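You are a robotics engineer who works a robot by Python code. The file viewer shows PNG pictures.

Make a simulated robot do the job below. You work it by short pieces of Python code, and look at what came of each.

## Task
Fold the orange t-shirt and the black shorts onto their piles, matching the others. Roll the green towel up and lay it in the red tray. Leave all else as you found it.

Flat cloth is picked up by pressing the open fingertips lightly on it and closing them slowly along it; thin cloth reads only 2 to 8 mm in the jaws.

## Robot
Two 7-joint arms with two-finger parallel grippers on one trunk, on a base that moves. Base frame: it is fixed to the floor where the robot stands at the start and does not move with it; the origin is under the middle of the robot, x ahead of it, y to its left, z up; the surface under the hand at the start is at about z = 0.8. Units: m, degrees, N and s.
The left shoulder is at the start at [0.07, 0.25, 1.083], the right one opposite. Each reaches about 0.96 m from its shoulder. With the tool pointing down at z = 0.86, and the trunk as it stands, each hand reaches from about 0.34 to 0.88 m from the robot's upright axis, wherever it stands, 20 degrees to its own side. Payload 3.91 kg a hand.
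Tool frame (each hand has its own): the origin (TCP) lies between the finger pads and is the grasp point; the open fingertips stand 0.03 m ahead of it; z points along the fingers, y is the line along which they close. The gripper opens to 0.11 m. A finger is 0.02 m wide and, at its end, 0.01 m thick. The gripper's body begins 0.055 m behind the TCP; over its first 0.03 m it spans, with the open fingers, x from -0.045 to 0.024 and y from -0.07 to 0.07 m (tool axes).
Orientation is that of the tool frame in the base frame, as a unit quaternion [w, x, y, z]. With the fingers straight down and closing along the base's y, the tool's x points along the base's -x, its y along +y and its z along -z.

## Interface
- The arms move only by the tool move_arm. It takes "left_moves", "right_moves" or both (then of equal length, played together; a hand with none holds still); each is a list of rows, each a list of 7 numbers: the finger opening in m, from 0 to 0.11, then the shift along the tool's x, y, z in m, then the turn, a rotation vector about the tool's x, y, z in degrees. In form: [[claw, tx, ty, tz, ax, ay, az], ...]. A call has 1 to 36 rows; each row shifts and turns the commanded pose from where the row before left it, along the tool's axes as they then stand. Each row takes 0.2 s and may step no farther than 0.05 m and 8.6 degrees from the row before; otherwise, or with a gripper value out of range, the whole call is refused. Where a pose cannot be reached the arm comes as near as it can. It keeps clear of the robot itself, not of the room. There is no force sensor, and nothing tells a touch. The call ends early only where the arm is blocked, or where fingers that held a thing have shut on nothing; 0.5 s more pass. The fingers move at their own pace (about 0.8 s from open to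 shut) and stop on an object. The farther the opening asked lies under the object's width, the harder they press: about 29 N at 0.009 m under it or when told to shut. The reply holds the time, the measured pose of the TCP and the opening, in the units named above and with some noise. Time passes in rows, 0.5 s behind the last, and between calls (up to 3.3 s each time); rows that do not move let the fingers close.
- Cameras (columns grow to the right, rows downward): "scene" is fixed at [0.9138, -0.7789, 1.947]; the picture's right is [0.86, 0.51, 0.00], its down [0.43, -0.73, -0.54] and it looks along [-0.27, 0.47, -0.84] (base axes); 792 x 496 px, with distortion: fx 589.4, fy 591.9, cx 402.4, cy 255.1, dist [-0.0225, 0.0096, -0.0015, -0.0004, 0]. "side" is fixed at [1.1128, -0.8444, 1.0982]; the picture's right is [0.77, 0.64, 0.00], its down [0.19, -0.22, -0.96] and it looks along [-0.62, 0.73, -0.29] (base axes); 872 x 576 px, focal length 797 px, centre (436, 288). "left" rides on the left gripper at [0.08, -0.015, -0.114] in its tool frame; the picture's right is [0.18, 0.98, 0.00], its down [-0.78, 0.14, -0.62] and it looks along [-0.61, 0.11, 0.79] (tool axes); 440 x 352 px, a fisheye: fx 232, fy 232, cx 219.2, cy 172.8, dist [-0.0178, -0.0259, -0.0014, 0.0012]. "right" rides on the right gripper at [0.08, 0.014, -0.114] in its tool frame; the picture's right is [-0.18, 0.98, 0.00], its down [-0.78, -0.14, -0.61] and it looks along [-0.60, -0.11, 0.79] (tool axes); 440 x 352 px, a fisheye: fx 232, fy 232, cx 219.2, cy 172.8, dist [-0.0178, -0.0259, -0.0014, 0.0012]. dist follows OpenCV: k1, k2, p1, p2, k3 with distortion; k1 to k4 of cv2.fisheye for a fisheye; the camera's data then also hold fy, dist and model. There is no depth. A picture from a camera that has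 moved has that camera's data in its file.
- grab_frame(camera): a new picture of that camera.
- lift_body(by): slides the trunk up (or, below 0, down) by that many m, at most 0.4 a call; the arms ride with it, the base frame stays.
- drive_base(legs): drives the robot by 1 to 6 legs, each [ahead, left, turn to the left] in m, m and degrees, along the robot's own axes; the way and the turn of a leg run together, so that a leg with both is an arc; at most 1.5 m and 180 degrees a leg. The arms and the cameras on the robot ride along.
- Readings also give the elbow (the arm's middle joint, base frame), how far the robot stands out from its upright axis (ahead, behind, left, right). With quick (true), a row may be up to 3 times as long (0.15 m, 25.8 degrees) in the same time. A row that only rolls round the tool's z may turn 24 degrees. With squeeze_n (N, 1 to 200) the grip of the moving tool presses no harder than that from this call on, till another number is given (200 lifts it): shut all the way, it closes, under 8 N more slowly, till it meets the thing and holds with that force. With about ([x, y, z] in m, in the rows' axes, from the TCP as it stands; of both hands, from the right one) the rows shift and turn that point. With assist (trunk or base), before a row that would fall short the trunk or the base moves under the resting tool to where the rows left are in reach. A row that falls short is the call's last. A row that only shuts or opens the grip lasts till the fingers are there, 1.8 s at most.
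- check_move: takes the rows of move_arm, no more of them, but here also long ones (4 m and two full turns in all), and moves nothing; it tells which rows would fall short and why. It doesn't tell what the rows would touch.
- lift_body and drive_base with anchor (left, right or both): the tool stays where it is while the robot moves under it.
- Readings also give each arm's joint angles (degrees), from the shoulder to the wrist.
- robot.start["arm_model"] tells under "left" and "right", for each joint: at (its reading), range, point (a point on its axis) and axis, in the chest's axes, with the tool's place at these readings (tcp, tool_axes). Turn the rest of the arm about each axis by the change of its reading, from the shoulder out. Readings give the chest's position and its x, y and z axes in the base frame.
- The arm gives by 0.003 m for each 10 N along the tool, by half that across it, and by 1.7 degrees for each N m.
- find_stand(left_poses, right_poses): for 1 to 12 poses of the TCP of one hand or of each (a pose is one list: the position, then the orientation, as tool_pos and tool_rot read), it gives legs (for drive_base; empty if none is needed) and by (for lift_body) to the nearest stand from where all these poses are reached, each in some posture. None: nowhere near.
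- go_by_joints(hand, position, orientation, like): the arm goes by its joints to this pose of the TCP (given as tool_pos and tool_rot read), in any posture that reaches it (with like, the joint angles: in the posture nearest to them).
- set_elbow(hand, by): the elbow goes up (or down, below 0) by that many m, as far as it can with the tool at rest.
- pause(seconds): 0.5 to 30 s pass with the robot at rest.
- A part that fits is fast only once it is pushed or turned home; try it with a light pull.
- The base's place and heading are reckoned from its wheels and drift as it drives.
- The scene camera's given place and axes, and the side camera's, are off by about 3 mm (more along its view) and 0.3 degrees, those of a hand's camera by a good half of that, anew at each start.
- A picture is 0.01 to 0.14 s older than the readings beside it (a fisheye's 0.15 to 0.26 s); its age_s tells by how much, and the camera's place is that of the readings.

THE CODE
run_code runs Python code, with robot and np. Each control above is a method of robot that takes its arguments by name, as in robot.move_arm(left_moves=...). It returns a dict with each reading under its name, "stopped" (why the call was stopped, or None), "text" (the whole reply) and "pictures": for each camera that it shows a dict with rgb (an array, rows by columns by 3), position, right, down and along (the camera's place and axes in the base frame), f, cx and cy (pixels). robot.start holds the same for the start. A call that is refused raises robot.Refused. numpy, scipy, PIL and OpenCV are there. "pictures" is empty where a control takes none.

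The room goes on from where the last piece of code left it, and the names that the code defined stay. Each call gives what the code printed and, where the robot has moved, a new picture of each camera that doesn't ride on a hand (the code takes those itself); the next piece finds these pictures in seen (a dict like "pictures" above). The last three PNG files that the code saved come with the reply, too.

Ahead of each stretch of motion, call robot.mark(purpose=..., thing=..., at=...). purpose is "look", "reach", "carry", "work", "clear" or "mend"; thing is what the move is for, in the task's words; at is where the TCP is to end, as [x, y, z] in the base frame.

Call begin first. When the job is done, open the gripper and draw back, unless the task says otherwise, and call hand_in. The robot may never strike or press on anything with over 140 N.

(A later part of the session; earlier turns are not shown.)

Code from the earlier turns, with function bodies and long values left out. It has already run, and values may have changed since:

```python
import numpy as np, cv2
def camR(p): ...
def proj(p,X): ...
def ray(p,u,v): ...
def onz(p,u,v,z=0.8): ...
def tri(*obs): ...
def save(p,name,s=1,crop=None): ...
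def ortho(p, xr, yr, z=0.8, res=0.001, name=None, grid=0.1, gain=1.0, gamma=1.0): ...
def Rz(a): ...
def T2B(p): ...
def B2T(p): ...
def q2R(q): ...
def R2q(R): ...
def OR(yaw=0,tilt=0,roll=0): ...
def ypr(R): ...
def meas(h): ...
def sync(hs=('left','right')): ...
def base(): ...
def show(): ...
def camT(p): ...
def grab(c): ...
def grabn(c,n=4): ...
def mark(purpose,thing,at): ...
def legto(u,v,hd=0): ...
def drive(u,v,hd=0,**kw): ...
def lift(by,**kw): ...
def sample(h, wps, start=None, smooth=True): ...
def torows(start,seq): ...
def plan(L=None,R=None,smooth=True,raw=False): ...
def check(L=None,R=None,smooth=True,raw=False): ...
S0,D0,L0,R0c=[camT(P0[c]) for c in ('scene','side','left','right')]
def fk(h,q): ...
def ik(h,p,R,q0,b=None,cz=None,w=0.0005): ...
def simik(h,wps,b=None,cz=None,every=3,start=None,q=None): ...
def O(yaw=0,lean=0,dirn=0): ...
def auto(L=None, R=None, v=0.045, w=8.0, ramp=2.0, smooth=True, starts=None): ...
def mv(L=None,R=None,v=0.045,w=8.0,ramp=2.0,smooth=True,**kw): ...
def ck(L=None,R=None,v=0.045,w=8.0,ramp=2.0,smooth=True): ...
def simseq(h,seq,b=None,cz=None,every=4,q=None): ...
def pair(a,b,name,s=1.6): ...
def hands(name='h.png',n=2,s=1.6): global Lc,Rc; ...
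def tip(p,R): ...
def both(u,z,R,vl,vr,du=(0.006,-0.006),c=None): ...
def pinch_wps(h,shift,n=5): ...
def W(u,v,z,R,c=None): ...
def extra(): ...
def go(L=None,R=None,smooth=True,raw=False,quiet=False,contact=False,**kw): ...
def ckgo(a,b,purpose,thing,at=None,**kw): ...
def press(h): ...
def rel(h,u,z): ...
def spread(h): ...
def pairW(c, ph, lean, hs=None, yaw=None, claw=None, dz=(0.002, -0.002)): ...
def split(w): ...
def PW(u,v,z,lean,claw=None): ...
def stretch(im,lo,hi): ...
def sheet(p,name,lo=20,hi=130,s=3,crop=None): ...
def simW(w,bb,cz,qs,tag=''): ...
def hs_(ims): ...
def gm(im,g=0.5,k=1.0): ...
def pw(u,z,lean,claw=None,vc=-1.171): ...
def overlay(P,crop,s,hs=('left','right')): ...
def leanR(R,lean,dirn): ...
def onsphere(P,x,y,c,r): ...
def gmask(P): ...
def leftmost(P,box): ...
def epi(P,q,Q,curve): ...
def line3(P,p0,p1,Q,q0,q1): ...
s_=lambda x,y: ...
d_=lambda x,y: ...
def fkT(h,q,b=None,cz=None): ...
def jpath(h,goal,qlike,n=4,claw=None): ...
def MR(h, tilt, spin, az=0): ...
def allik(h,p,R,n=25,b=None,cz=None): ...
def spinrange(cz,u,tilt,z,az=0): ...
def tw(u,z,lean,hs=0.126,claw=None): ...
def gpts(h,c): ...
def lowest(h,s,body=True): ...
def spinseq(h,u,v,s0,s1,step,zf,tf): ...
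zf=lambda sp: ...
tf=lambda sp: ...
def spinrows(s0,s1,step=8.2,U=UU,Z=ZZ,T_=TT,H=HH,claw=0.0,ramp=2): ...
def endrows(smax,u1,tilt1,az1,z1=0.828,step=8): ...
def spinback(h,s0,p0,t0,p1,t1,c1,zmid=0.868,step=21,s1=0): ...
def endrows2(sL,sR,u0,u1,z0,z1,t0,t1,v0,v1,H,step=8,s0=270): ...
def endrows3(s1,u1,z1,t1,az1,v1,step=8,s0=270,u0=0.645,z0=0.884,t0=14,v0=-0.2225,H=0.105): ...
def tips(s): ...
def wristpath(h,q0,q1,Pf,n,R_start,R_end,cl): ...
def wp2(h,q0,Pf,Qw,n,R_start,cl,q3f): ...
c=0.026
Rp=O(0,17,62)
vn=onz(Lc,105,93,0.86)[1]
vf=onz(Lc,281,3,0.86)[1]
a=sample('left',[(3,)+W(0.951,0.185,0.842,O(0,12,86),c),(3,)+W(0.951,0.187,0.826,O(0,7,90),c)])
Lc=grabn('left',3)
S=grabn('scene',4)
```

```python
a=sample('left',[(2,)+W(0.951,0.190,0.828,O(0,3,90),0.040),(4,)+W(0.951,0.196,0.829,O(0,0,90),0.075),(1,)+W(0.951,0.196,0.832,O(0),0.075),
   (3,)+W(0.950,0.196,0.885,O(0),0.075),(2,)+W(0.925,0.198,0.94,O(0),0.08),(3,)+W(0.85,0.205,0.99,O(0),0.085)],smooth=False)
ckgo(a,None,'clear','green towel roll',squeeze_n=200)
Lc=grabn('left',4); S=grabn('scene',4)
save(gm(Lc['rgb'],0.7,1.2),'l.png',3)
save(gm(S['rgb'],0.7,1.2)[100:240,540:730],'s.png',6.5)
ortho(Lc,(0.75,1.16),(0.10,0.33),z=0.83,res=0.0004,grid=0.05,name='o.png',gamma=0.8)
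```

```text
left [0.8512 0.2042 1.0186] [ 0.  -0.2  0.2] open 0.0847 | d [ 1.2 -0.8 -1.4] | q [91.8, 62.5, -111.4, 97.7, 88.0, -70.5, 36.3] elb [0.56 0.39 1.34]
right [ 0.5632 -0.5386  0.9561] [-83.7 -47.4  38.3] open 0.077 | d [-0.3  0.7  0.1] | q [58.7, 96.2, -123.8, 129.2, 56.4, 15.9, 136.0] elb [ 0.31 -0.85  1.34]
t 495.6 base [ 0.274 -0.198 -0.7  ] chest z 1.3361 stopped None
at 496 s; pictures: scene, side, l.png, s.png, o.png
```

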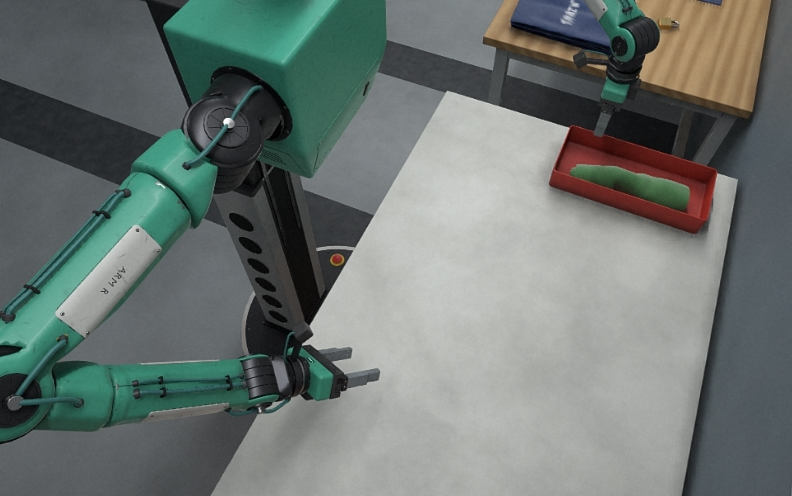

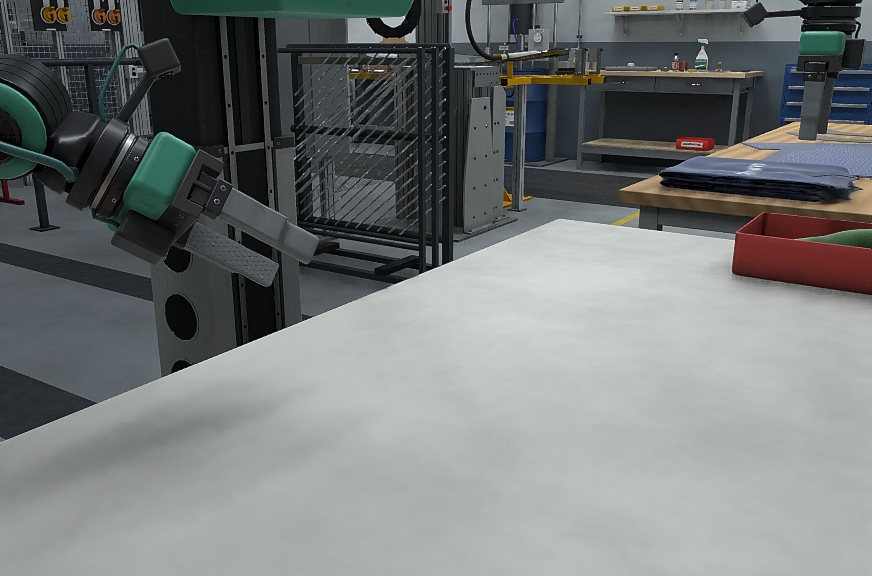

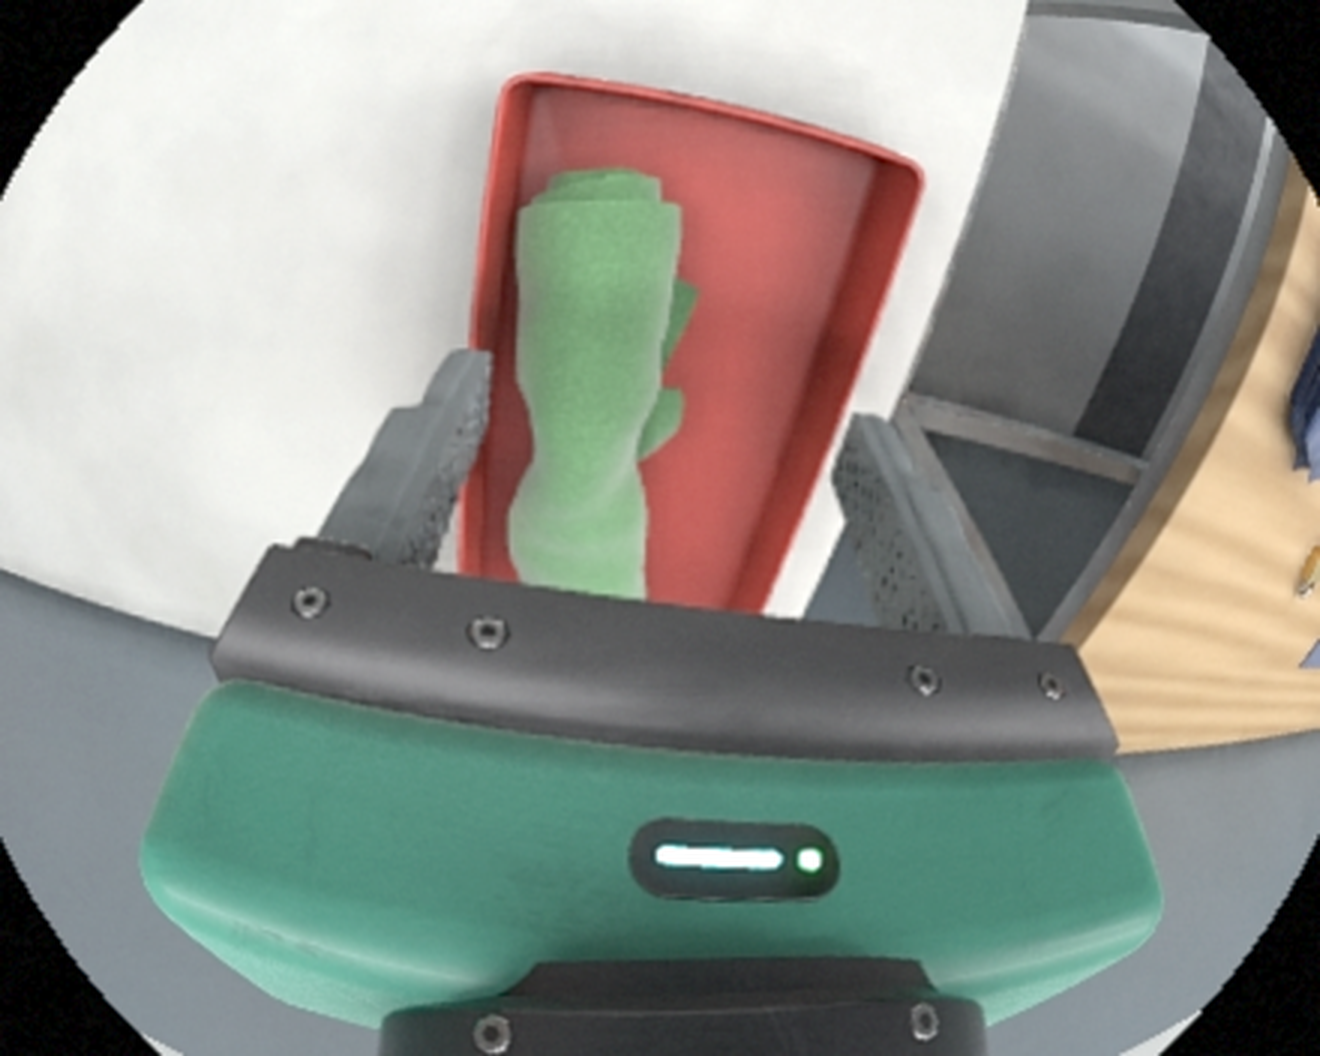

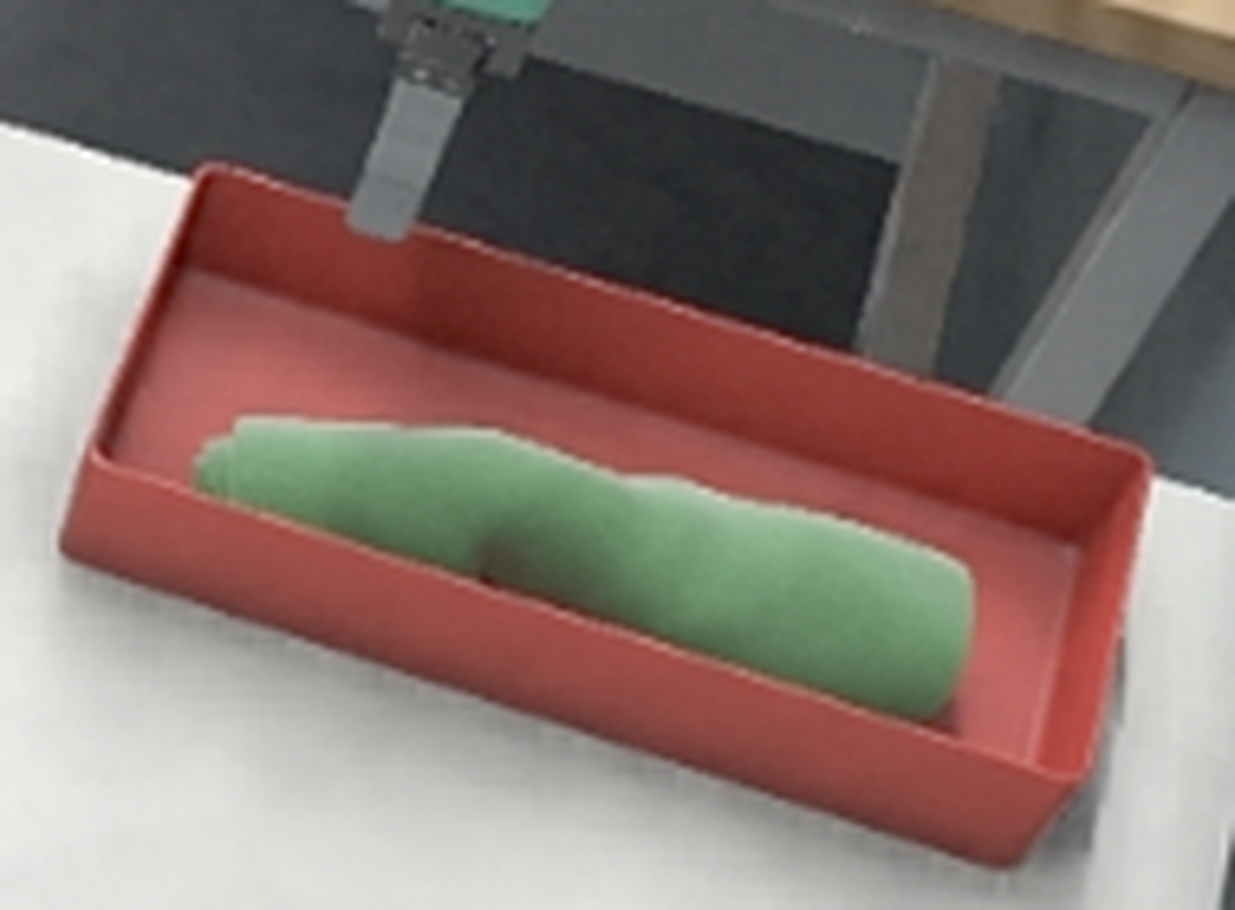

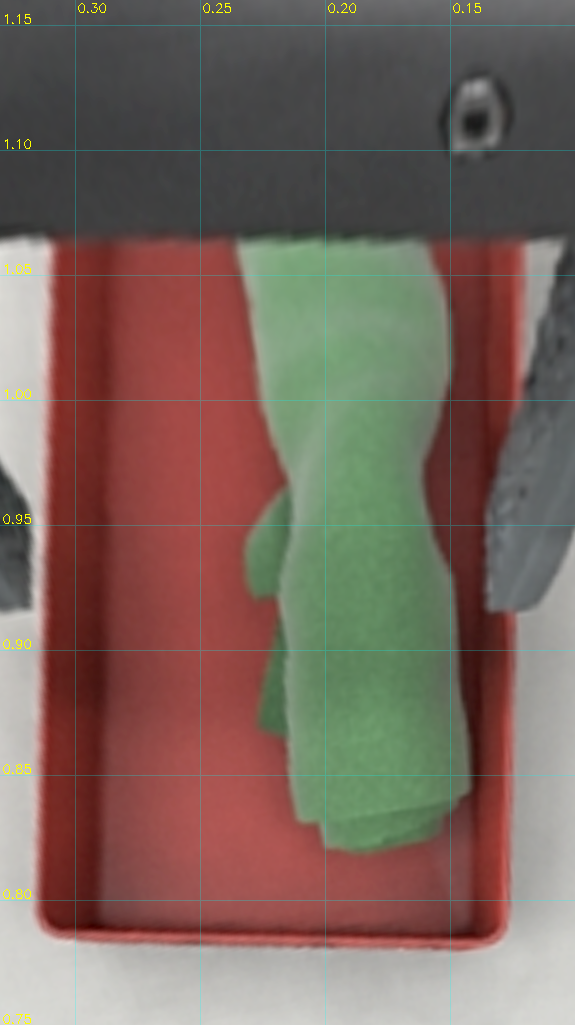

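```python
S=grabn('scene',8); D=grabn('side',6); Lc=grabn('left',8)
save(gm(D['rgb'],0.7,1.2)[195:300,725:872],'d.png',8)
def green(P):
    im=P['rgb'].astype(float); return (im[...,1]>im[...,0]*1.1)&(im[...,1]>im[...,2]*1.1)
gS=green(S); gL=green(Lc); gD=green(D)
# ridge height: highest z at (u,v) whose scene pixel is still green
for u in np.arange(0.80,1.115,0.02):
    row=[]
    for v in (0.18,0.19,0.20):
        zt=np.nan
        for z in np.arange(0.80,0.92,0.002):
            x,y=np.array(proj(S,np.array([u,v,z]))).ravel()[:2]
            if gS[int(round(y)),int(round(x))]: zt=z
        row.append(round(zt,3))
    zt=np.nan
    for z in np.arange(0.80,0.92,0.002):
        x,y=np.array(proj(D,np.array([u,0.185,z]))).ravel()[:2]
        if x<871 and gD[int(round(y)),int(round(x))]: zt=z
    print(round(u,2),row,'side',round(zt,3))
save(gm(Lc['rgb'],1.0,1.0)[40:210,150:260],'l.png',7)
ortho(S,(0.74,1.16),(0.10,0.33),z=0.84,res=0.0004,grid=0.05,name='o.png')
```

```text
0.8 [nan, nan, nan] side nan
0.82 [np.float64(0.852), np.float64(0.84), np.float64(0.83)] side nan
0.84 [np.float64(0.86), np.float64(0.85), np.float64(0.84)] side nan
0.86 [np.float64(0.87), np.float64(0.86), np.float64(0.85)] side 0.854
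0.88 [np.float64(0.876), np.float64(0.866), np.float64(0.854)] side 0.862
0.9 [np.float64(0.884), np.float64(0.874), np.float64(0.864)] side 0.868
0.92 [np.float64(0.884), np.float64(0.876), np.float64(0.866)] side 0.872
0.94 [np.float64(0.886), np.float64(0.876), np.float64(0.864)] side nan
0.96 [np.float64(0.884), np.float64(0.874), np.float64(0.864)] side nan
0.98 [np.float64(0.89), np.float64(0.88), np.float64(0.87)] side nan
1.0 [np.float64(0.892), np.float64(0.882), np.float64(0.872)] side nan
1.02 [np.float64(0.896), np.float64(0.886), np.float64(0.874)] side nan
1.04 [np.float64(0.896), np.float64(0.886), np.float64(0.876)] side nan
1.06 [np.float64(0.894), np.float64(0.886), np.float64(0.876)] side nan
1.08 [np.float64(0.876), np.float64(0.872), np.float64(0.868)] side nan
1.1 [nan, nan, nan] side nan
at 496 s; pictures: d.png, l.png, o.png
```

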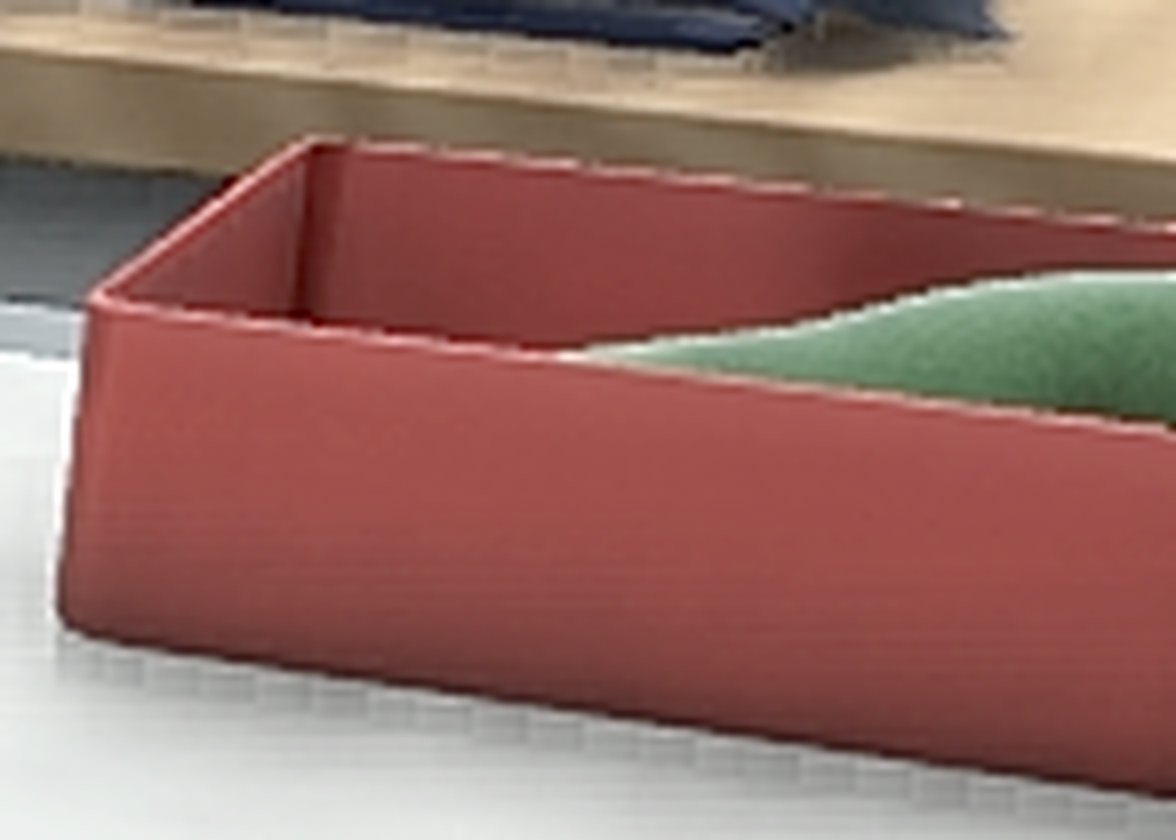

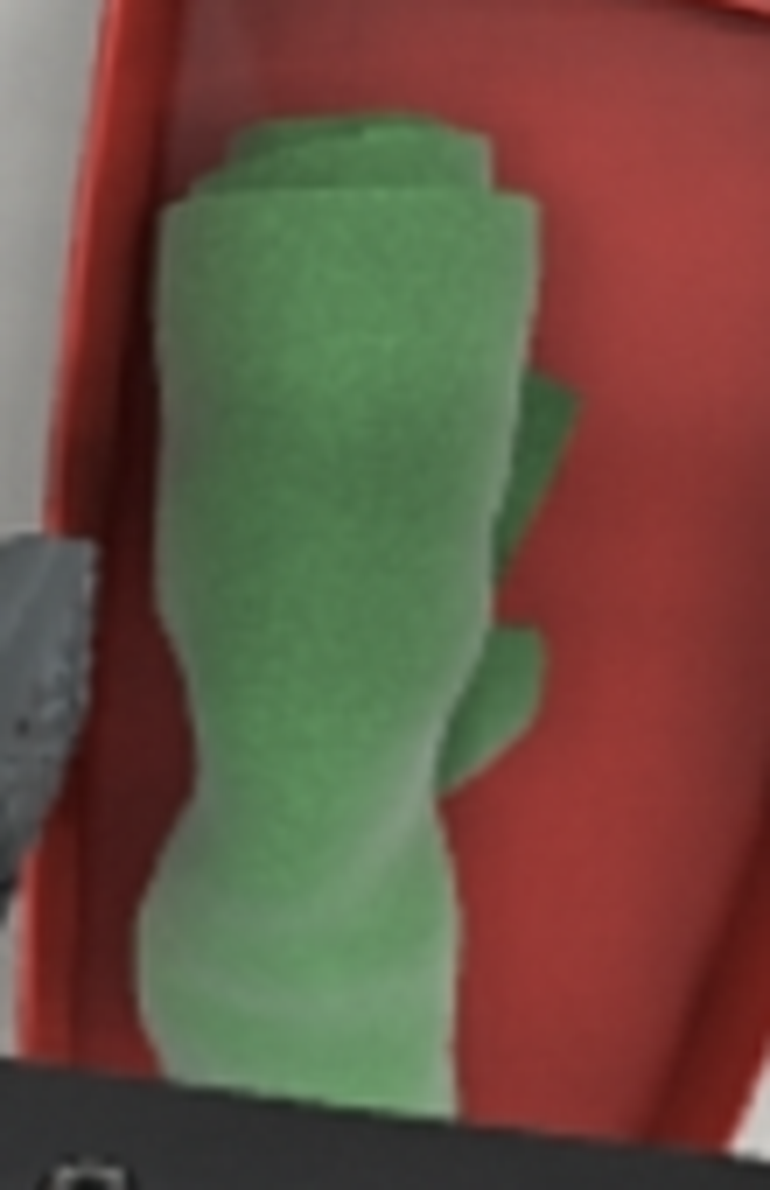

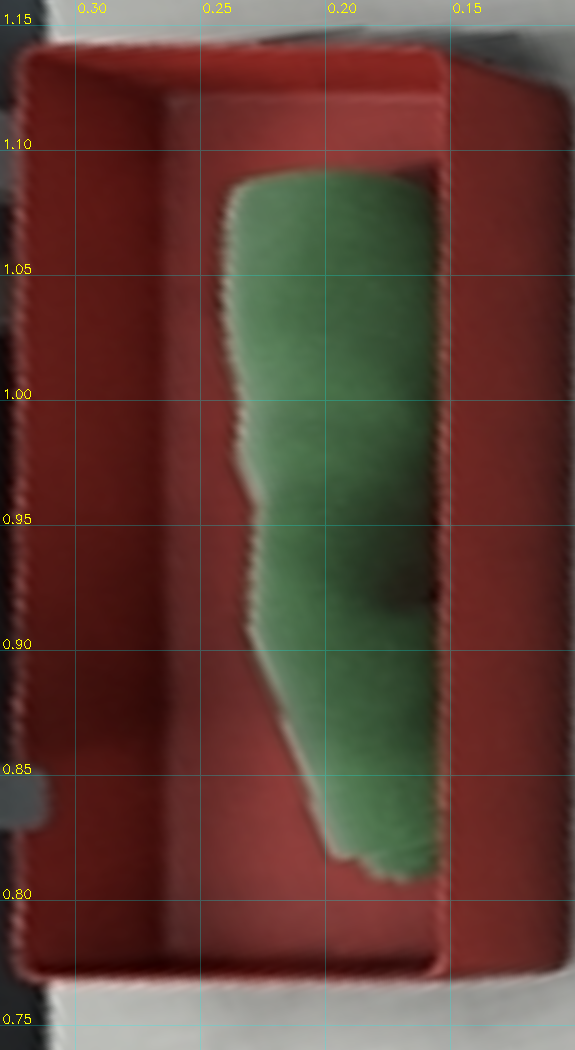

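```python
a,b=auto([W(0.70,0.19,1.0,O(0,8,0),0.085)],None,v=0.04)
ckgo(a,None,'clear','green towel roll')
Lc=grabn('left',6); S=grabn('scene',5)
save(gm(Lc['rgb'],0.8,1.1),'l.png',3)
save(np.hstack([gm(S0['rgb'],0.8,1.1)[0:260,470:792],gm(S['rgb'],0.8,1.1)[0:260,470:792]]),'s.png',2.2)
```

```text
left [0.6964 0.1891 1.0291] [ 0.   7.6 -0.1] open 0.0847 | d [ 0.5 -0.9 -0.6] | q [89.4, 82.9, -111.0, 129.1, 69.7, -68.4, 51.1] elb [0.42 0.44 1.33]
right [ 0.5627 -0.5384  0.9562] [-83.6 -47.3  38.5] open 0.077 | d [-0.7  0.8  0.2] | q [58.8, 96.1, -123.7, 129.2, 56.5, 15.9, 136.1] elb [ 0.31 -0.85  1.34]
t 497.3 base [ 0.274 -0.198 -0.7  ] chest z 1.3362 stopped None
at 497 s; pictures: scene, side, l.png, s.png
```

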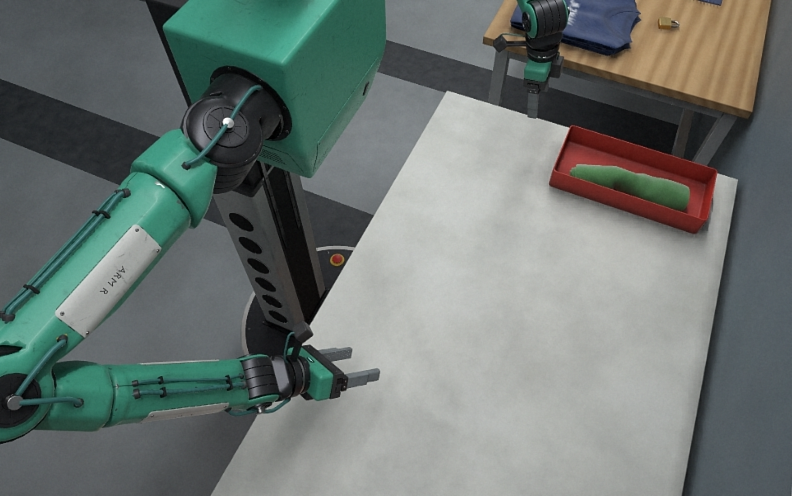

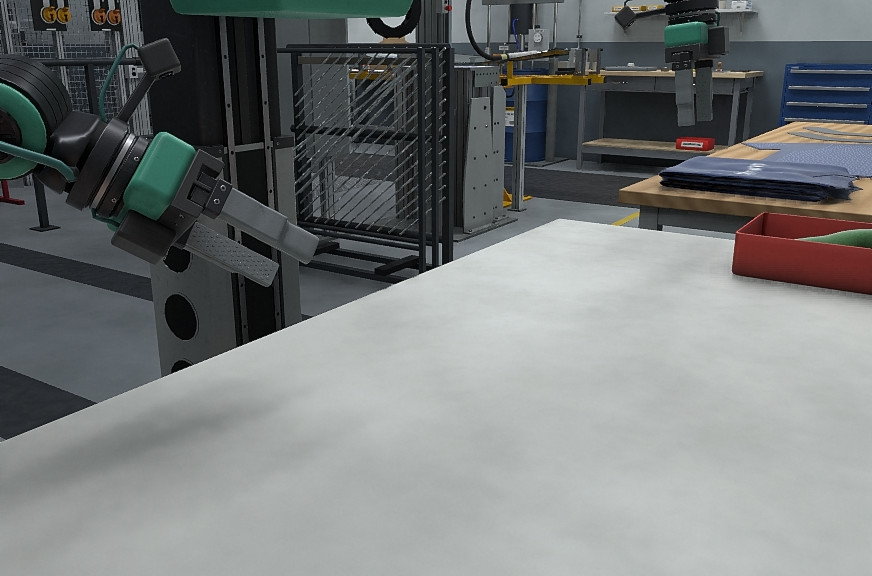

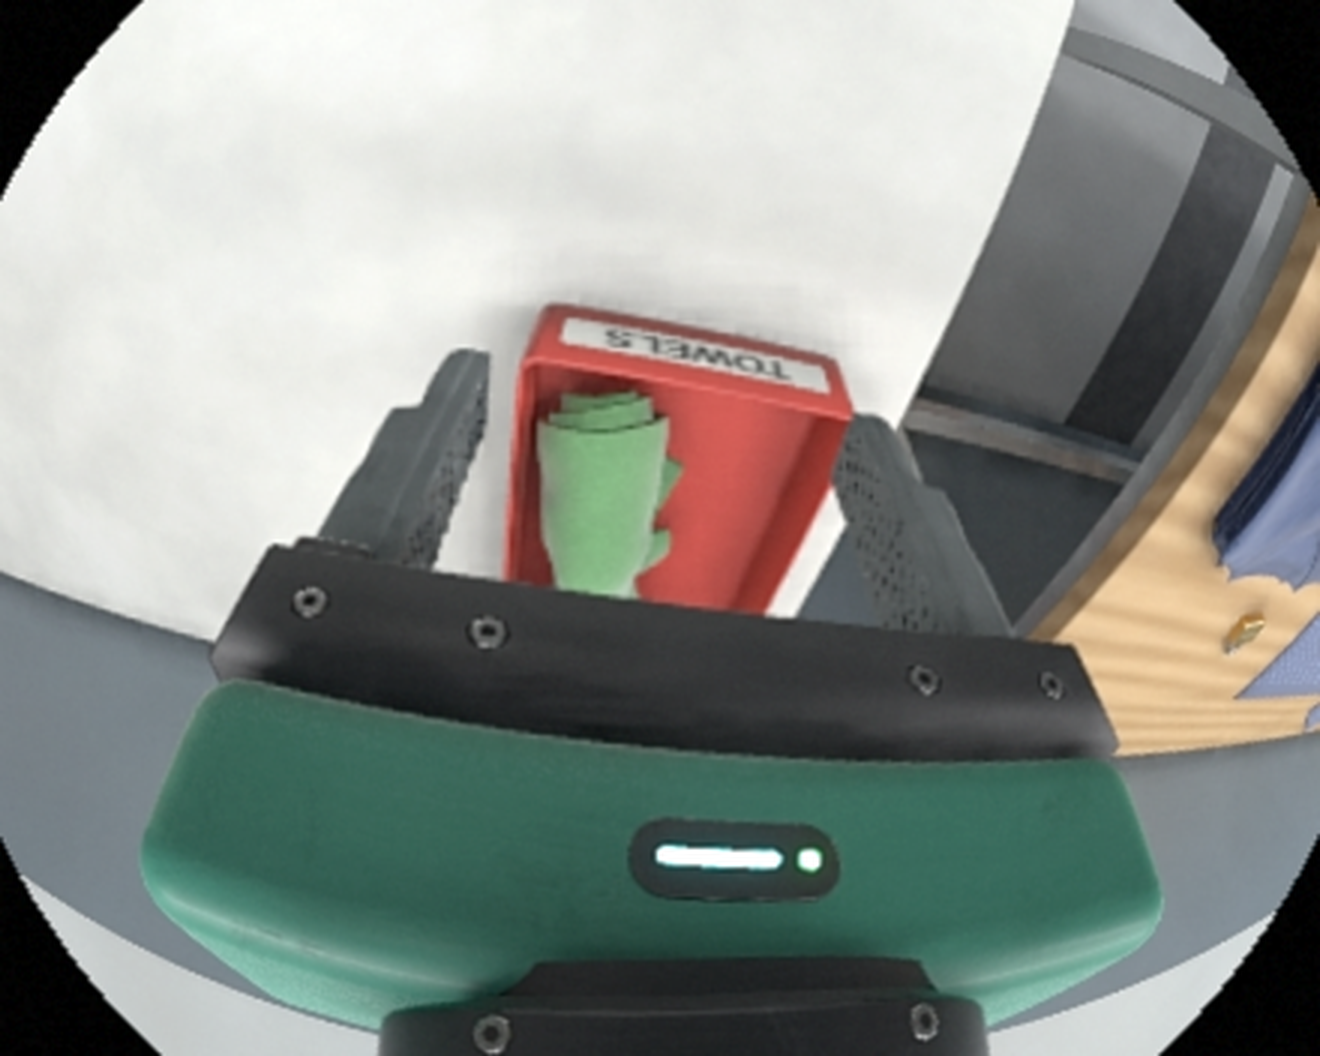

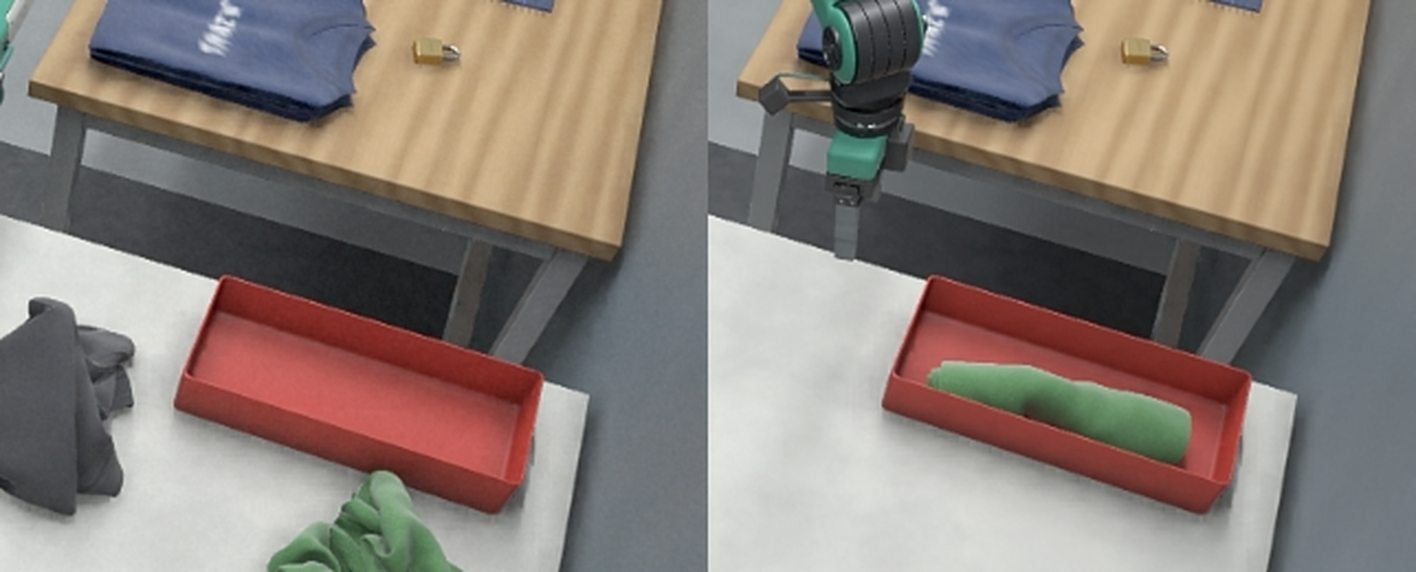

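Request:
hand_in()

```text
Handed in.
```

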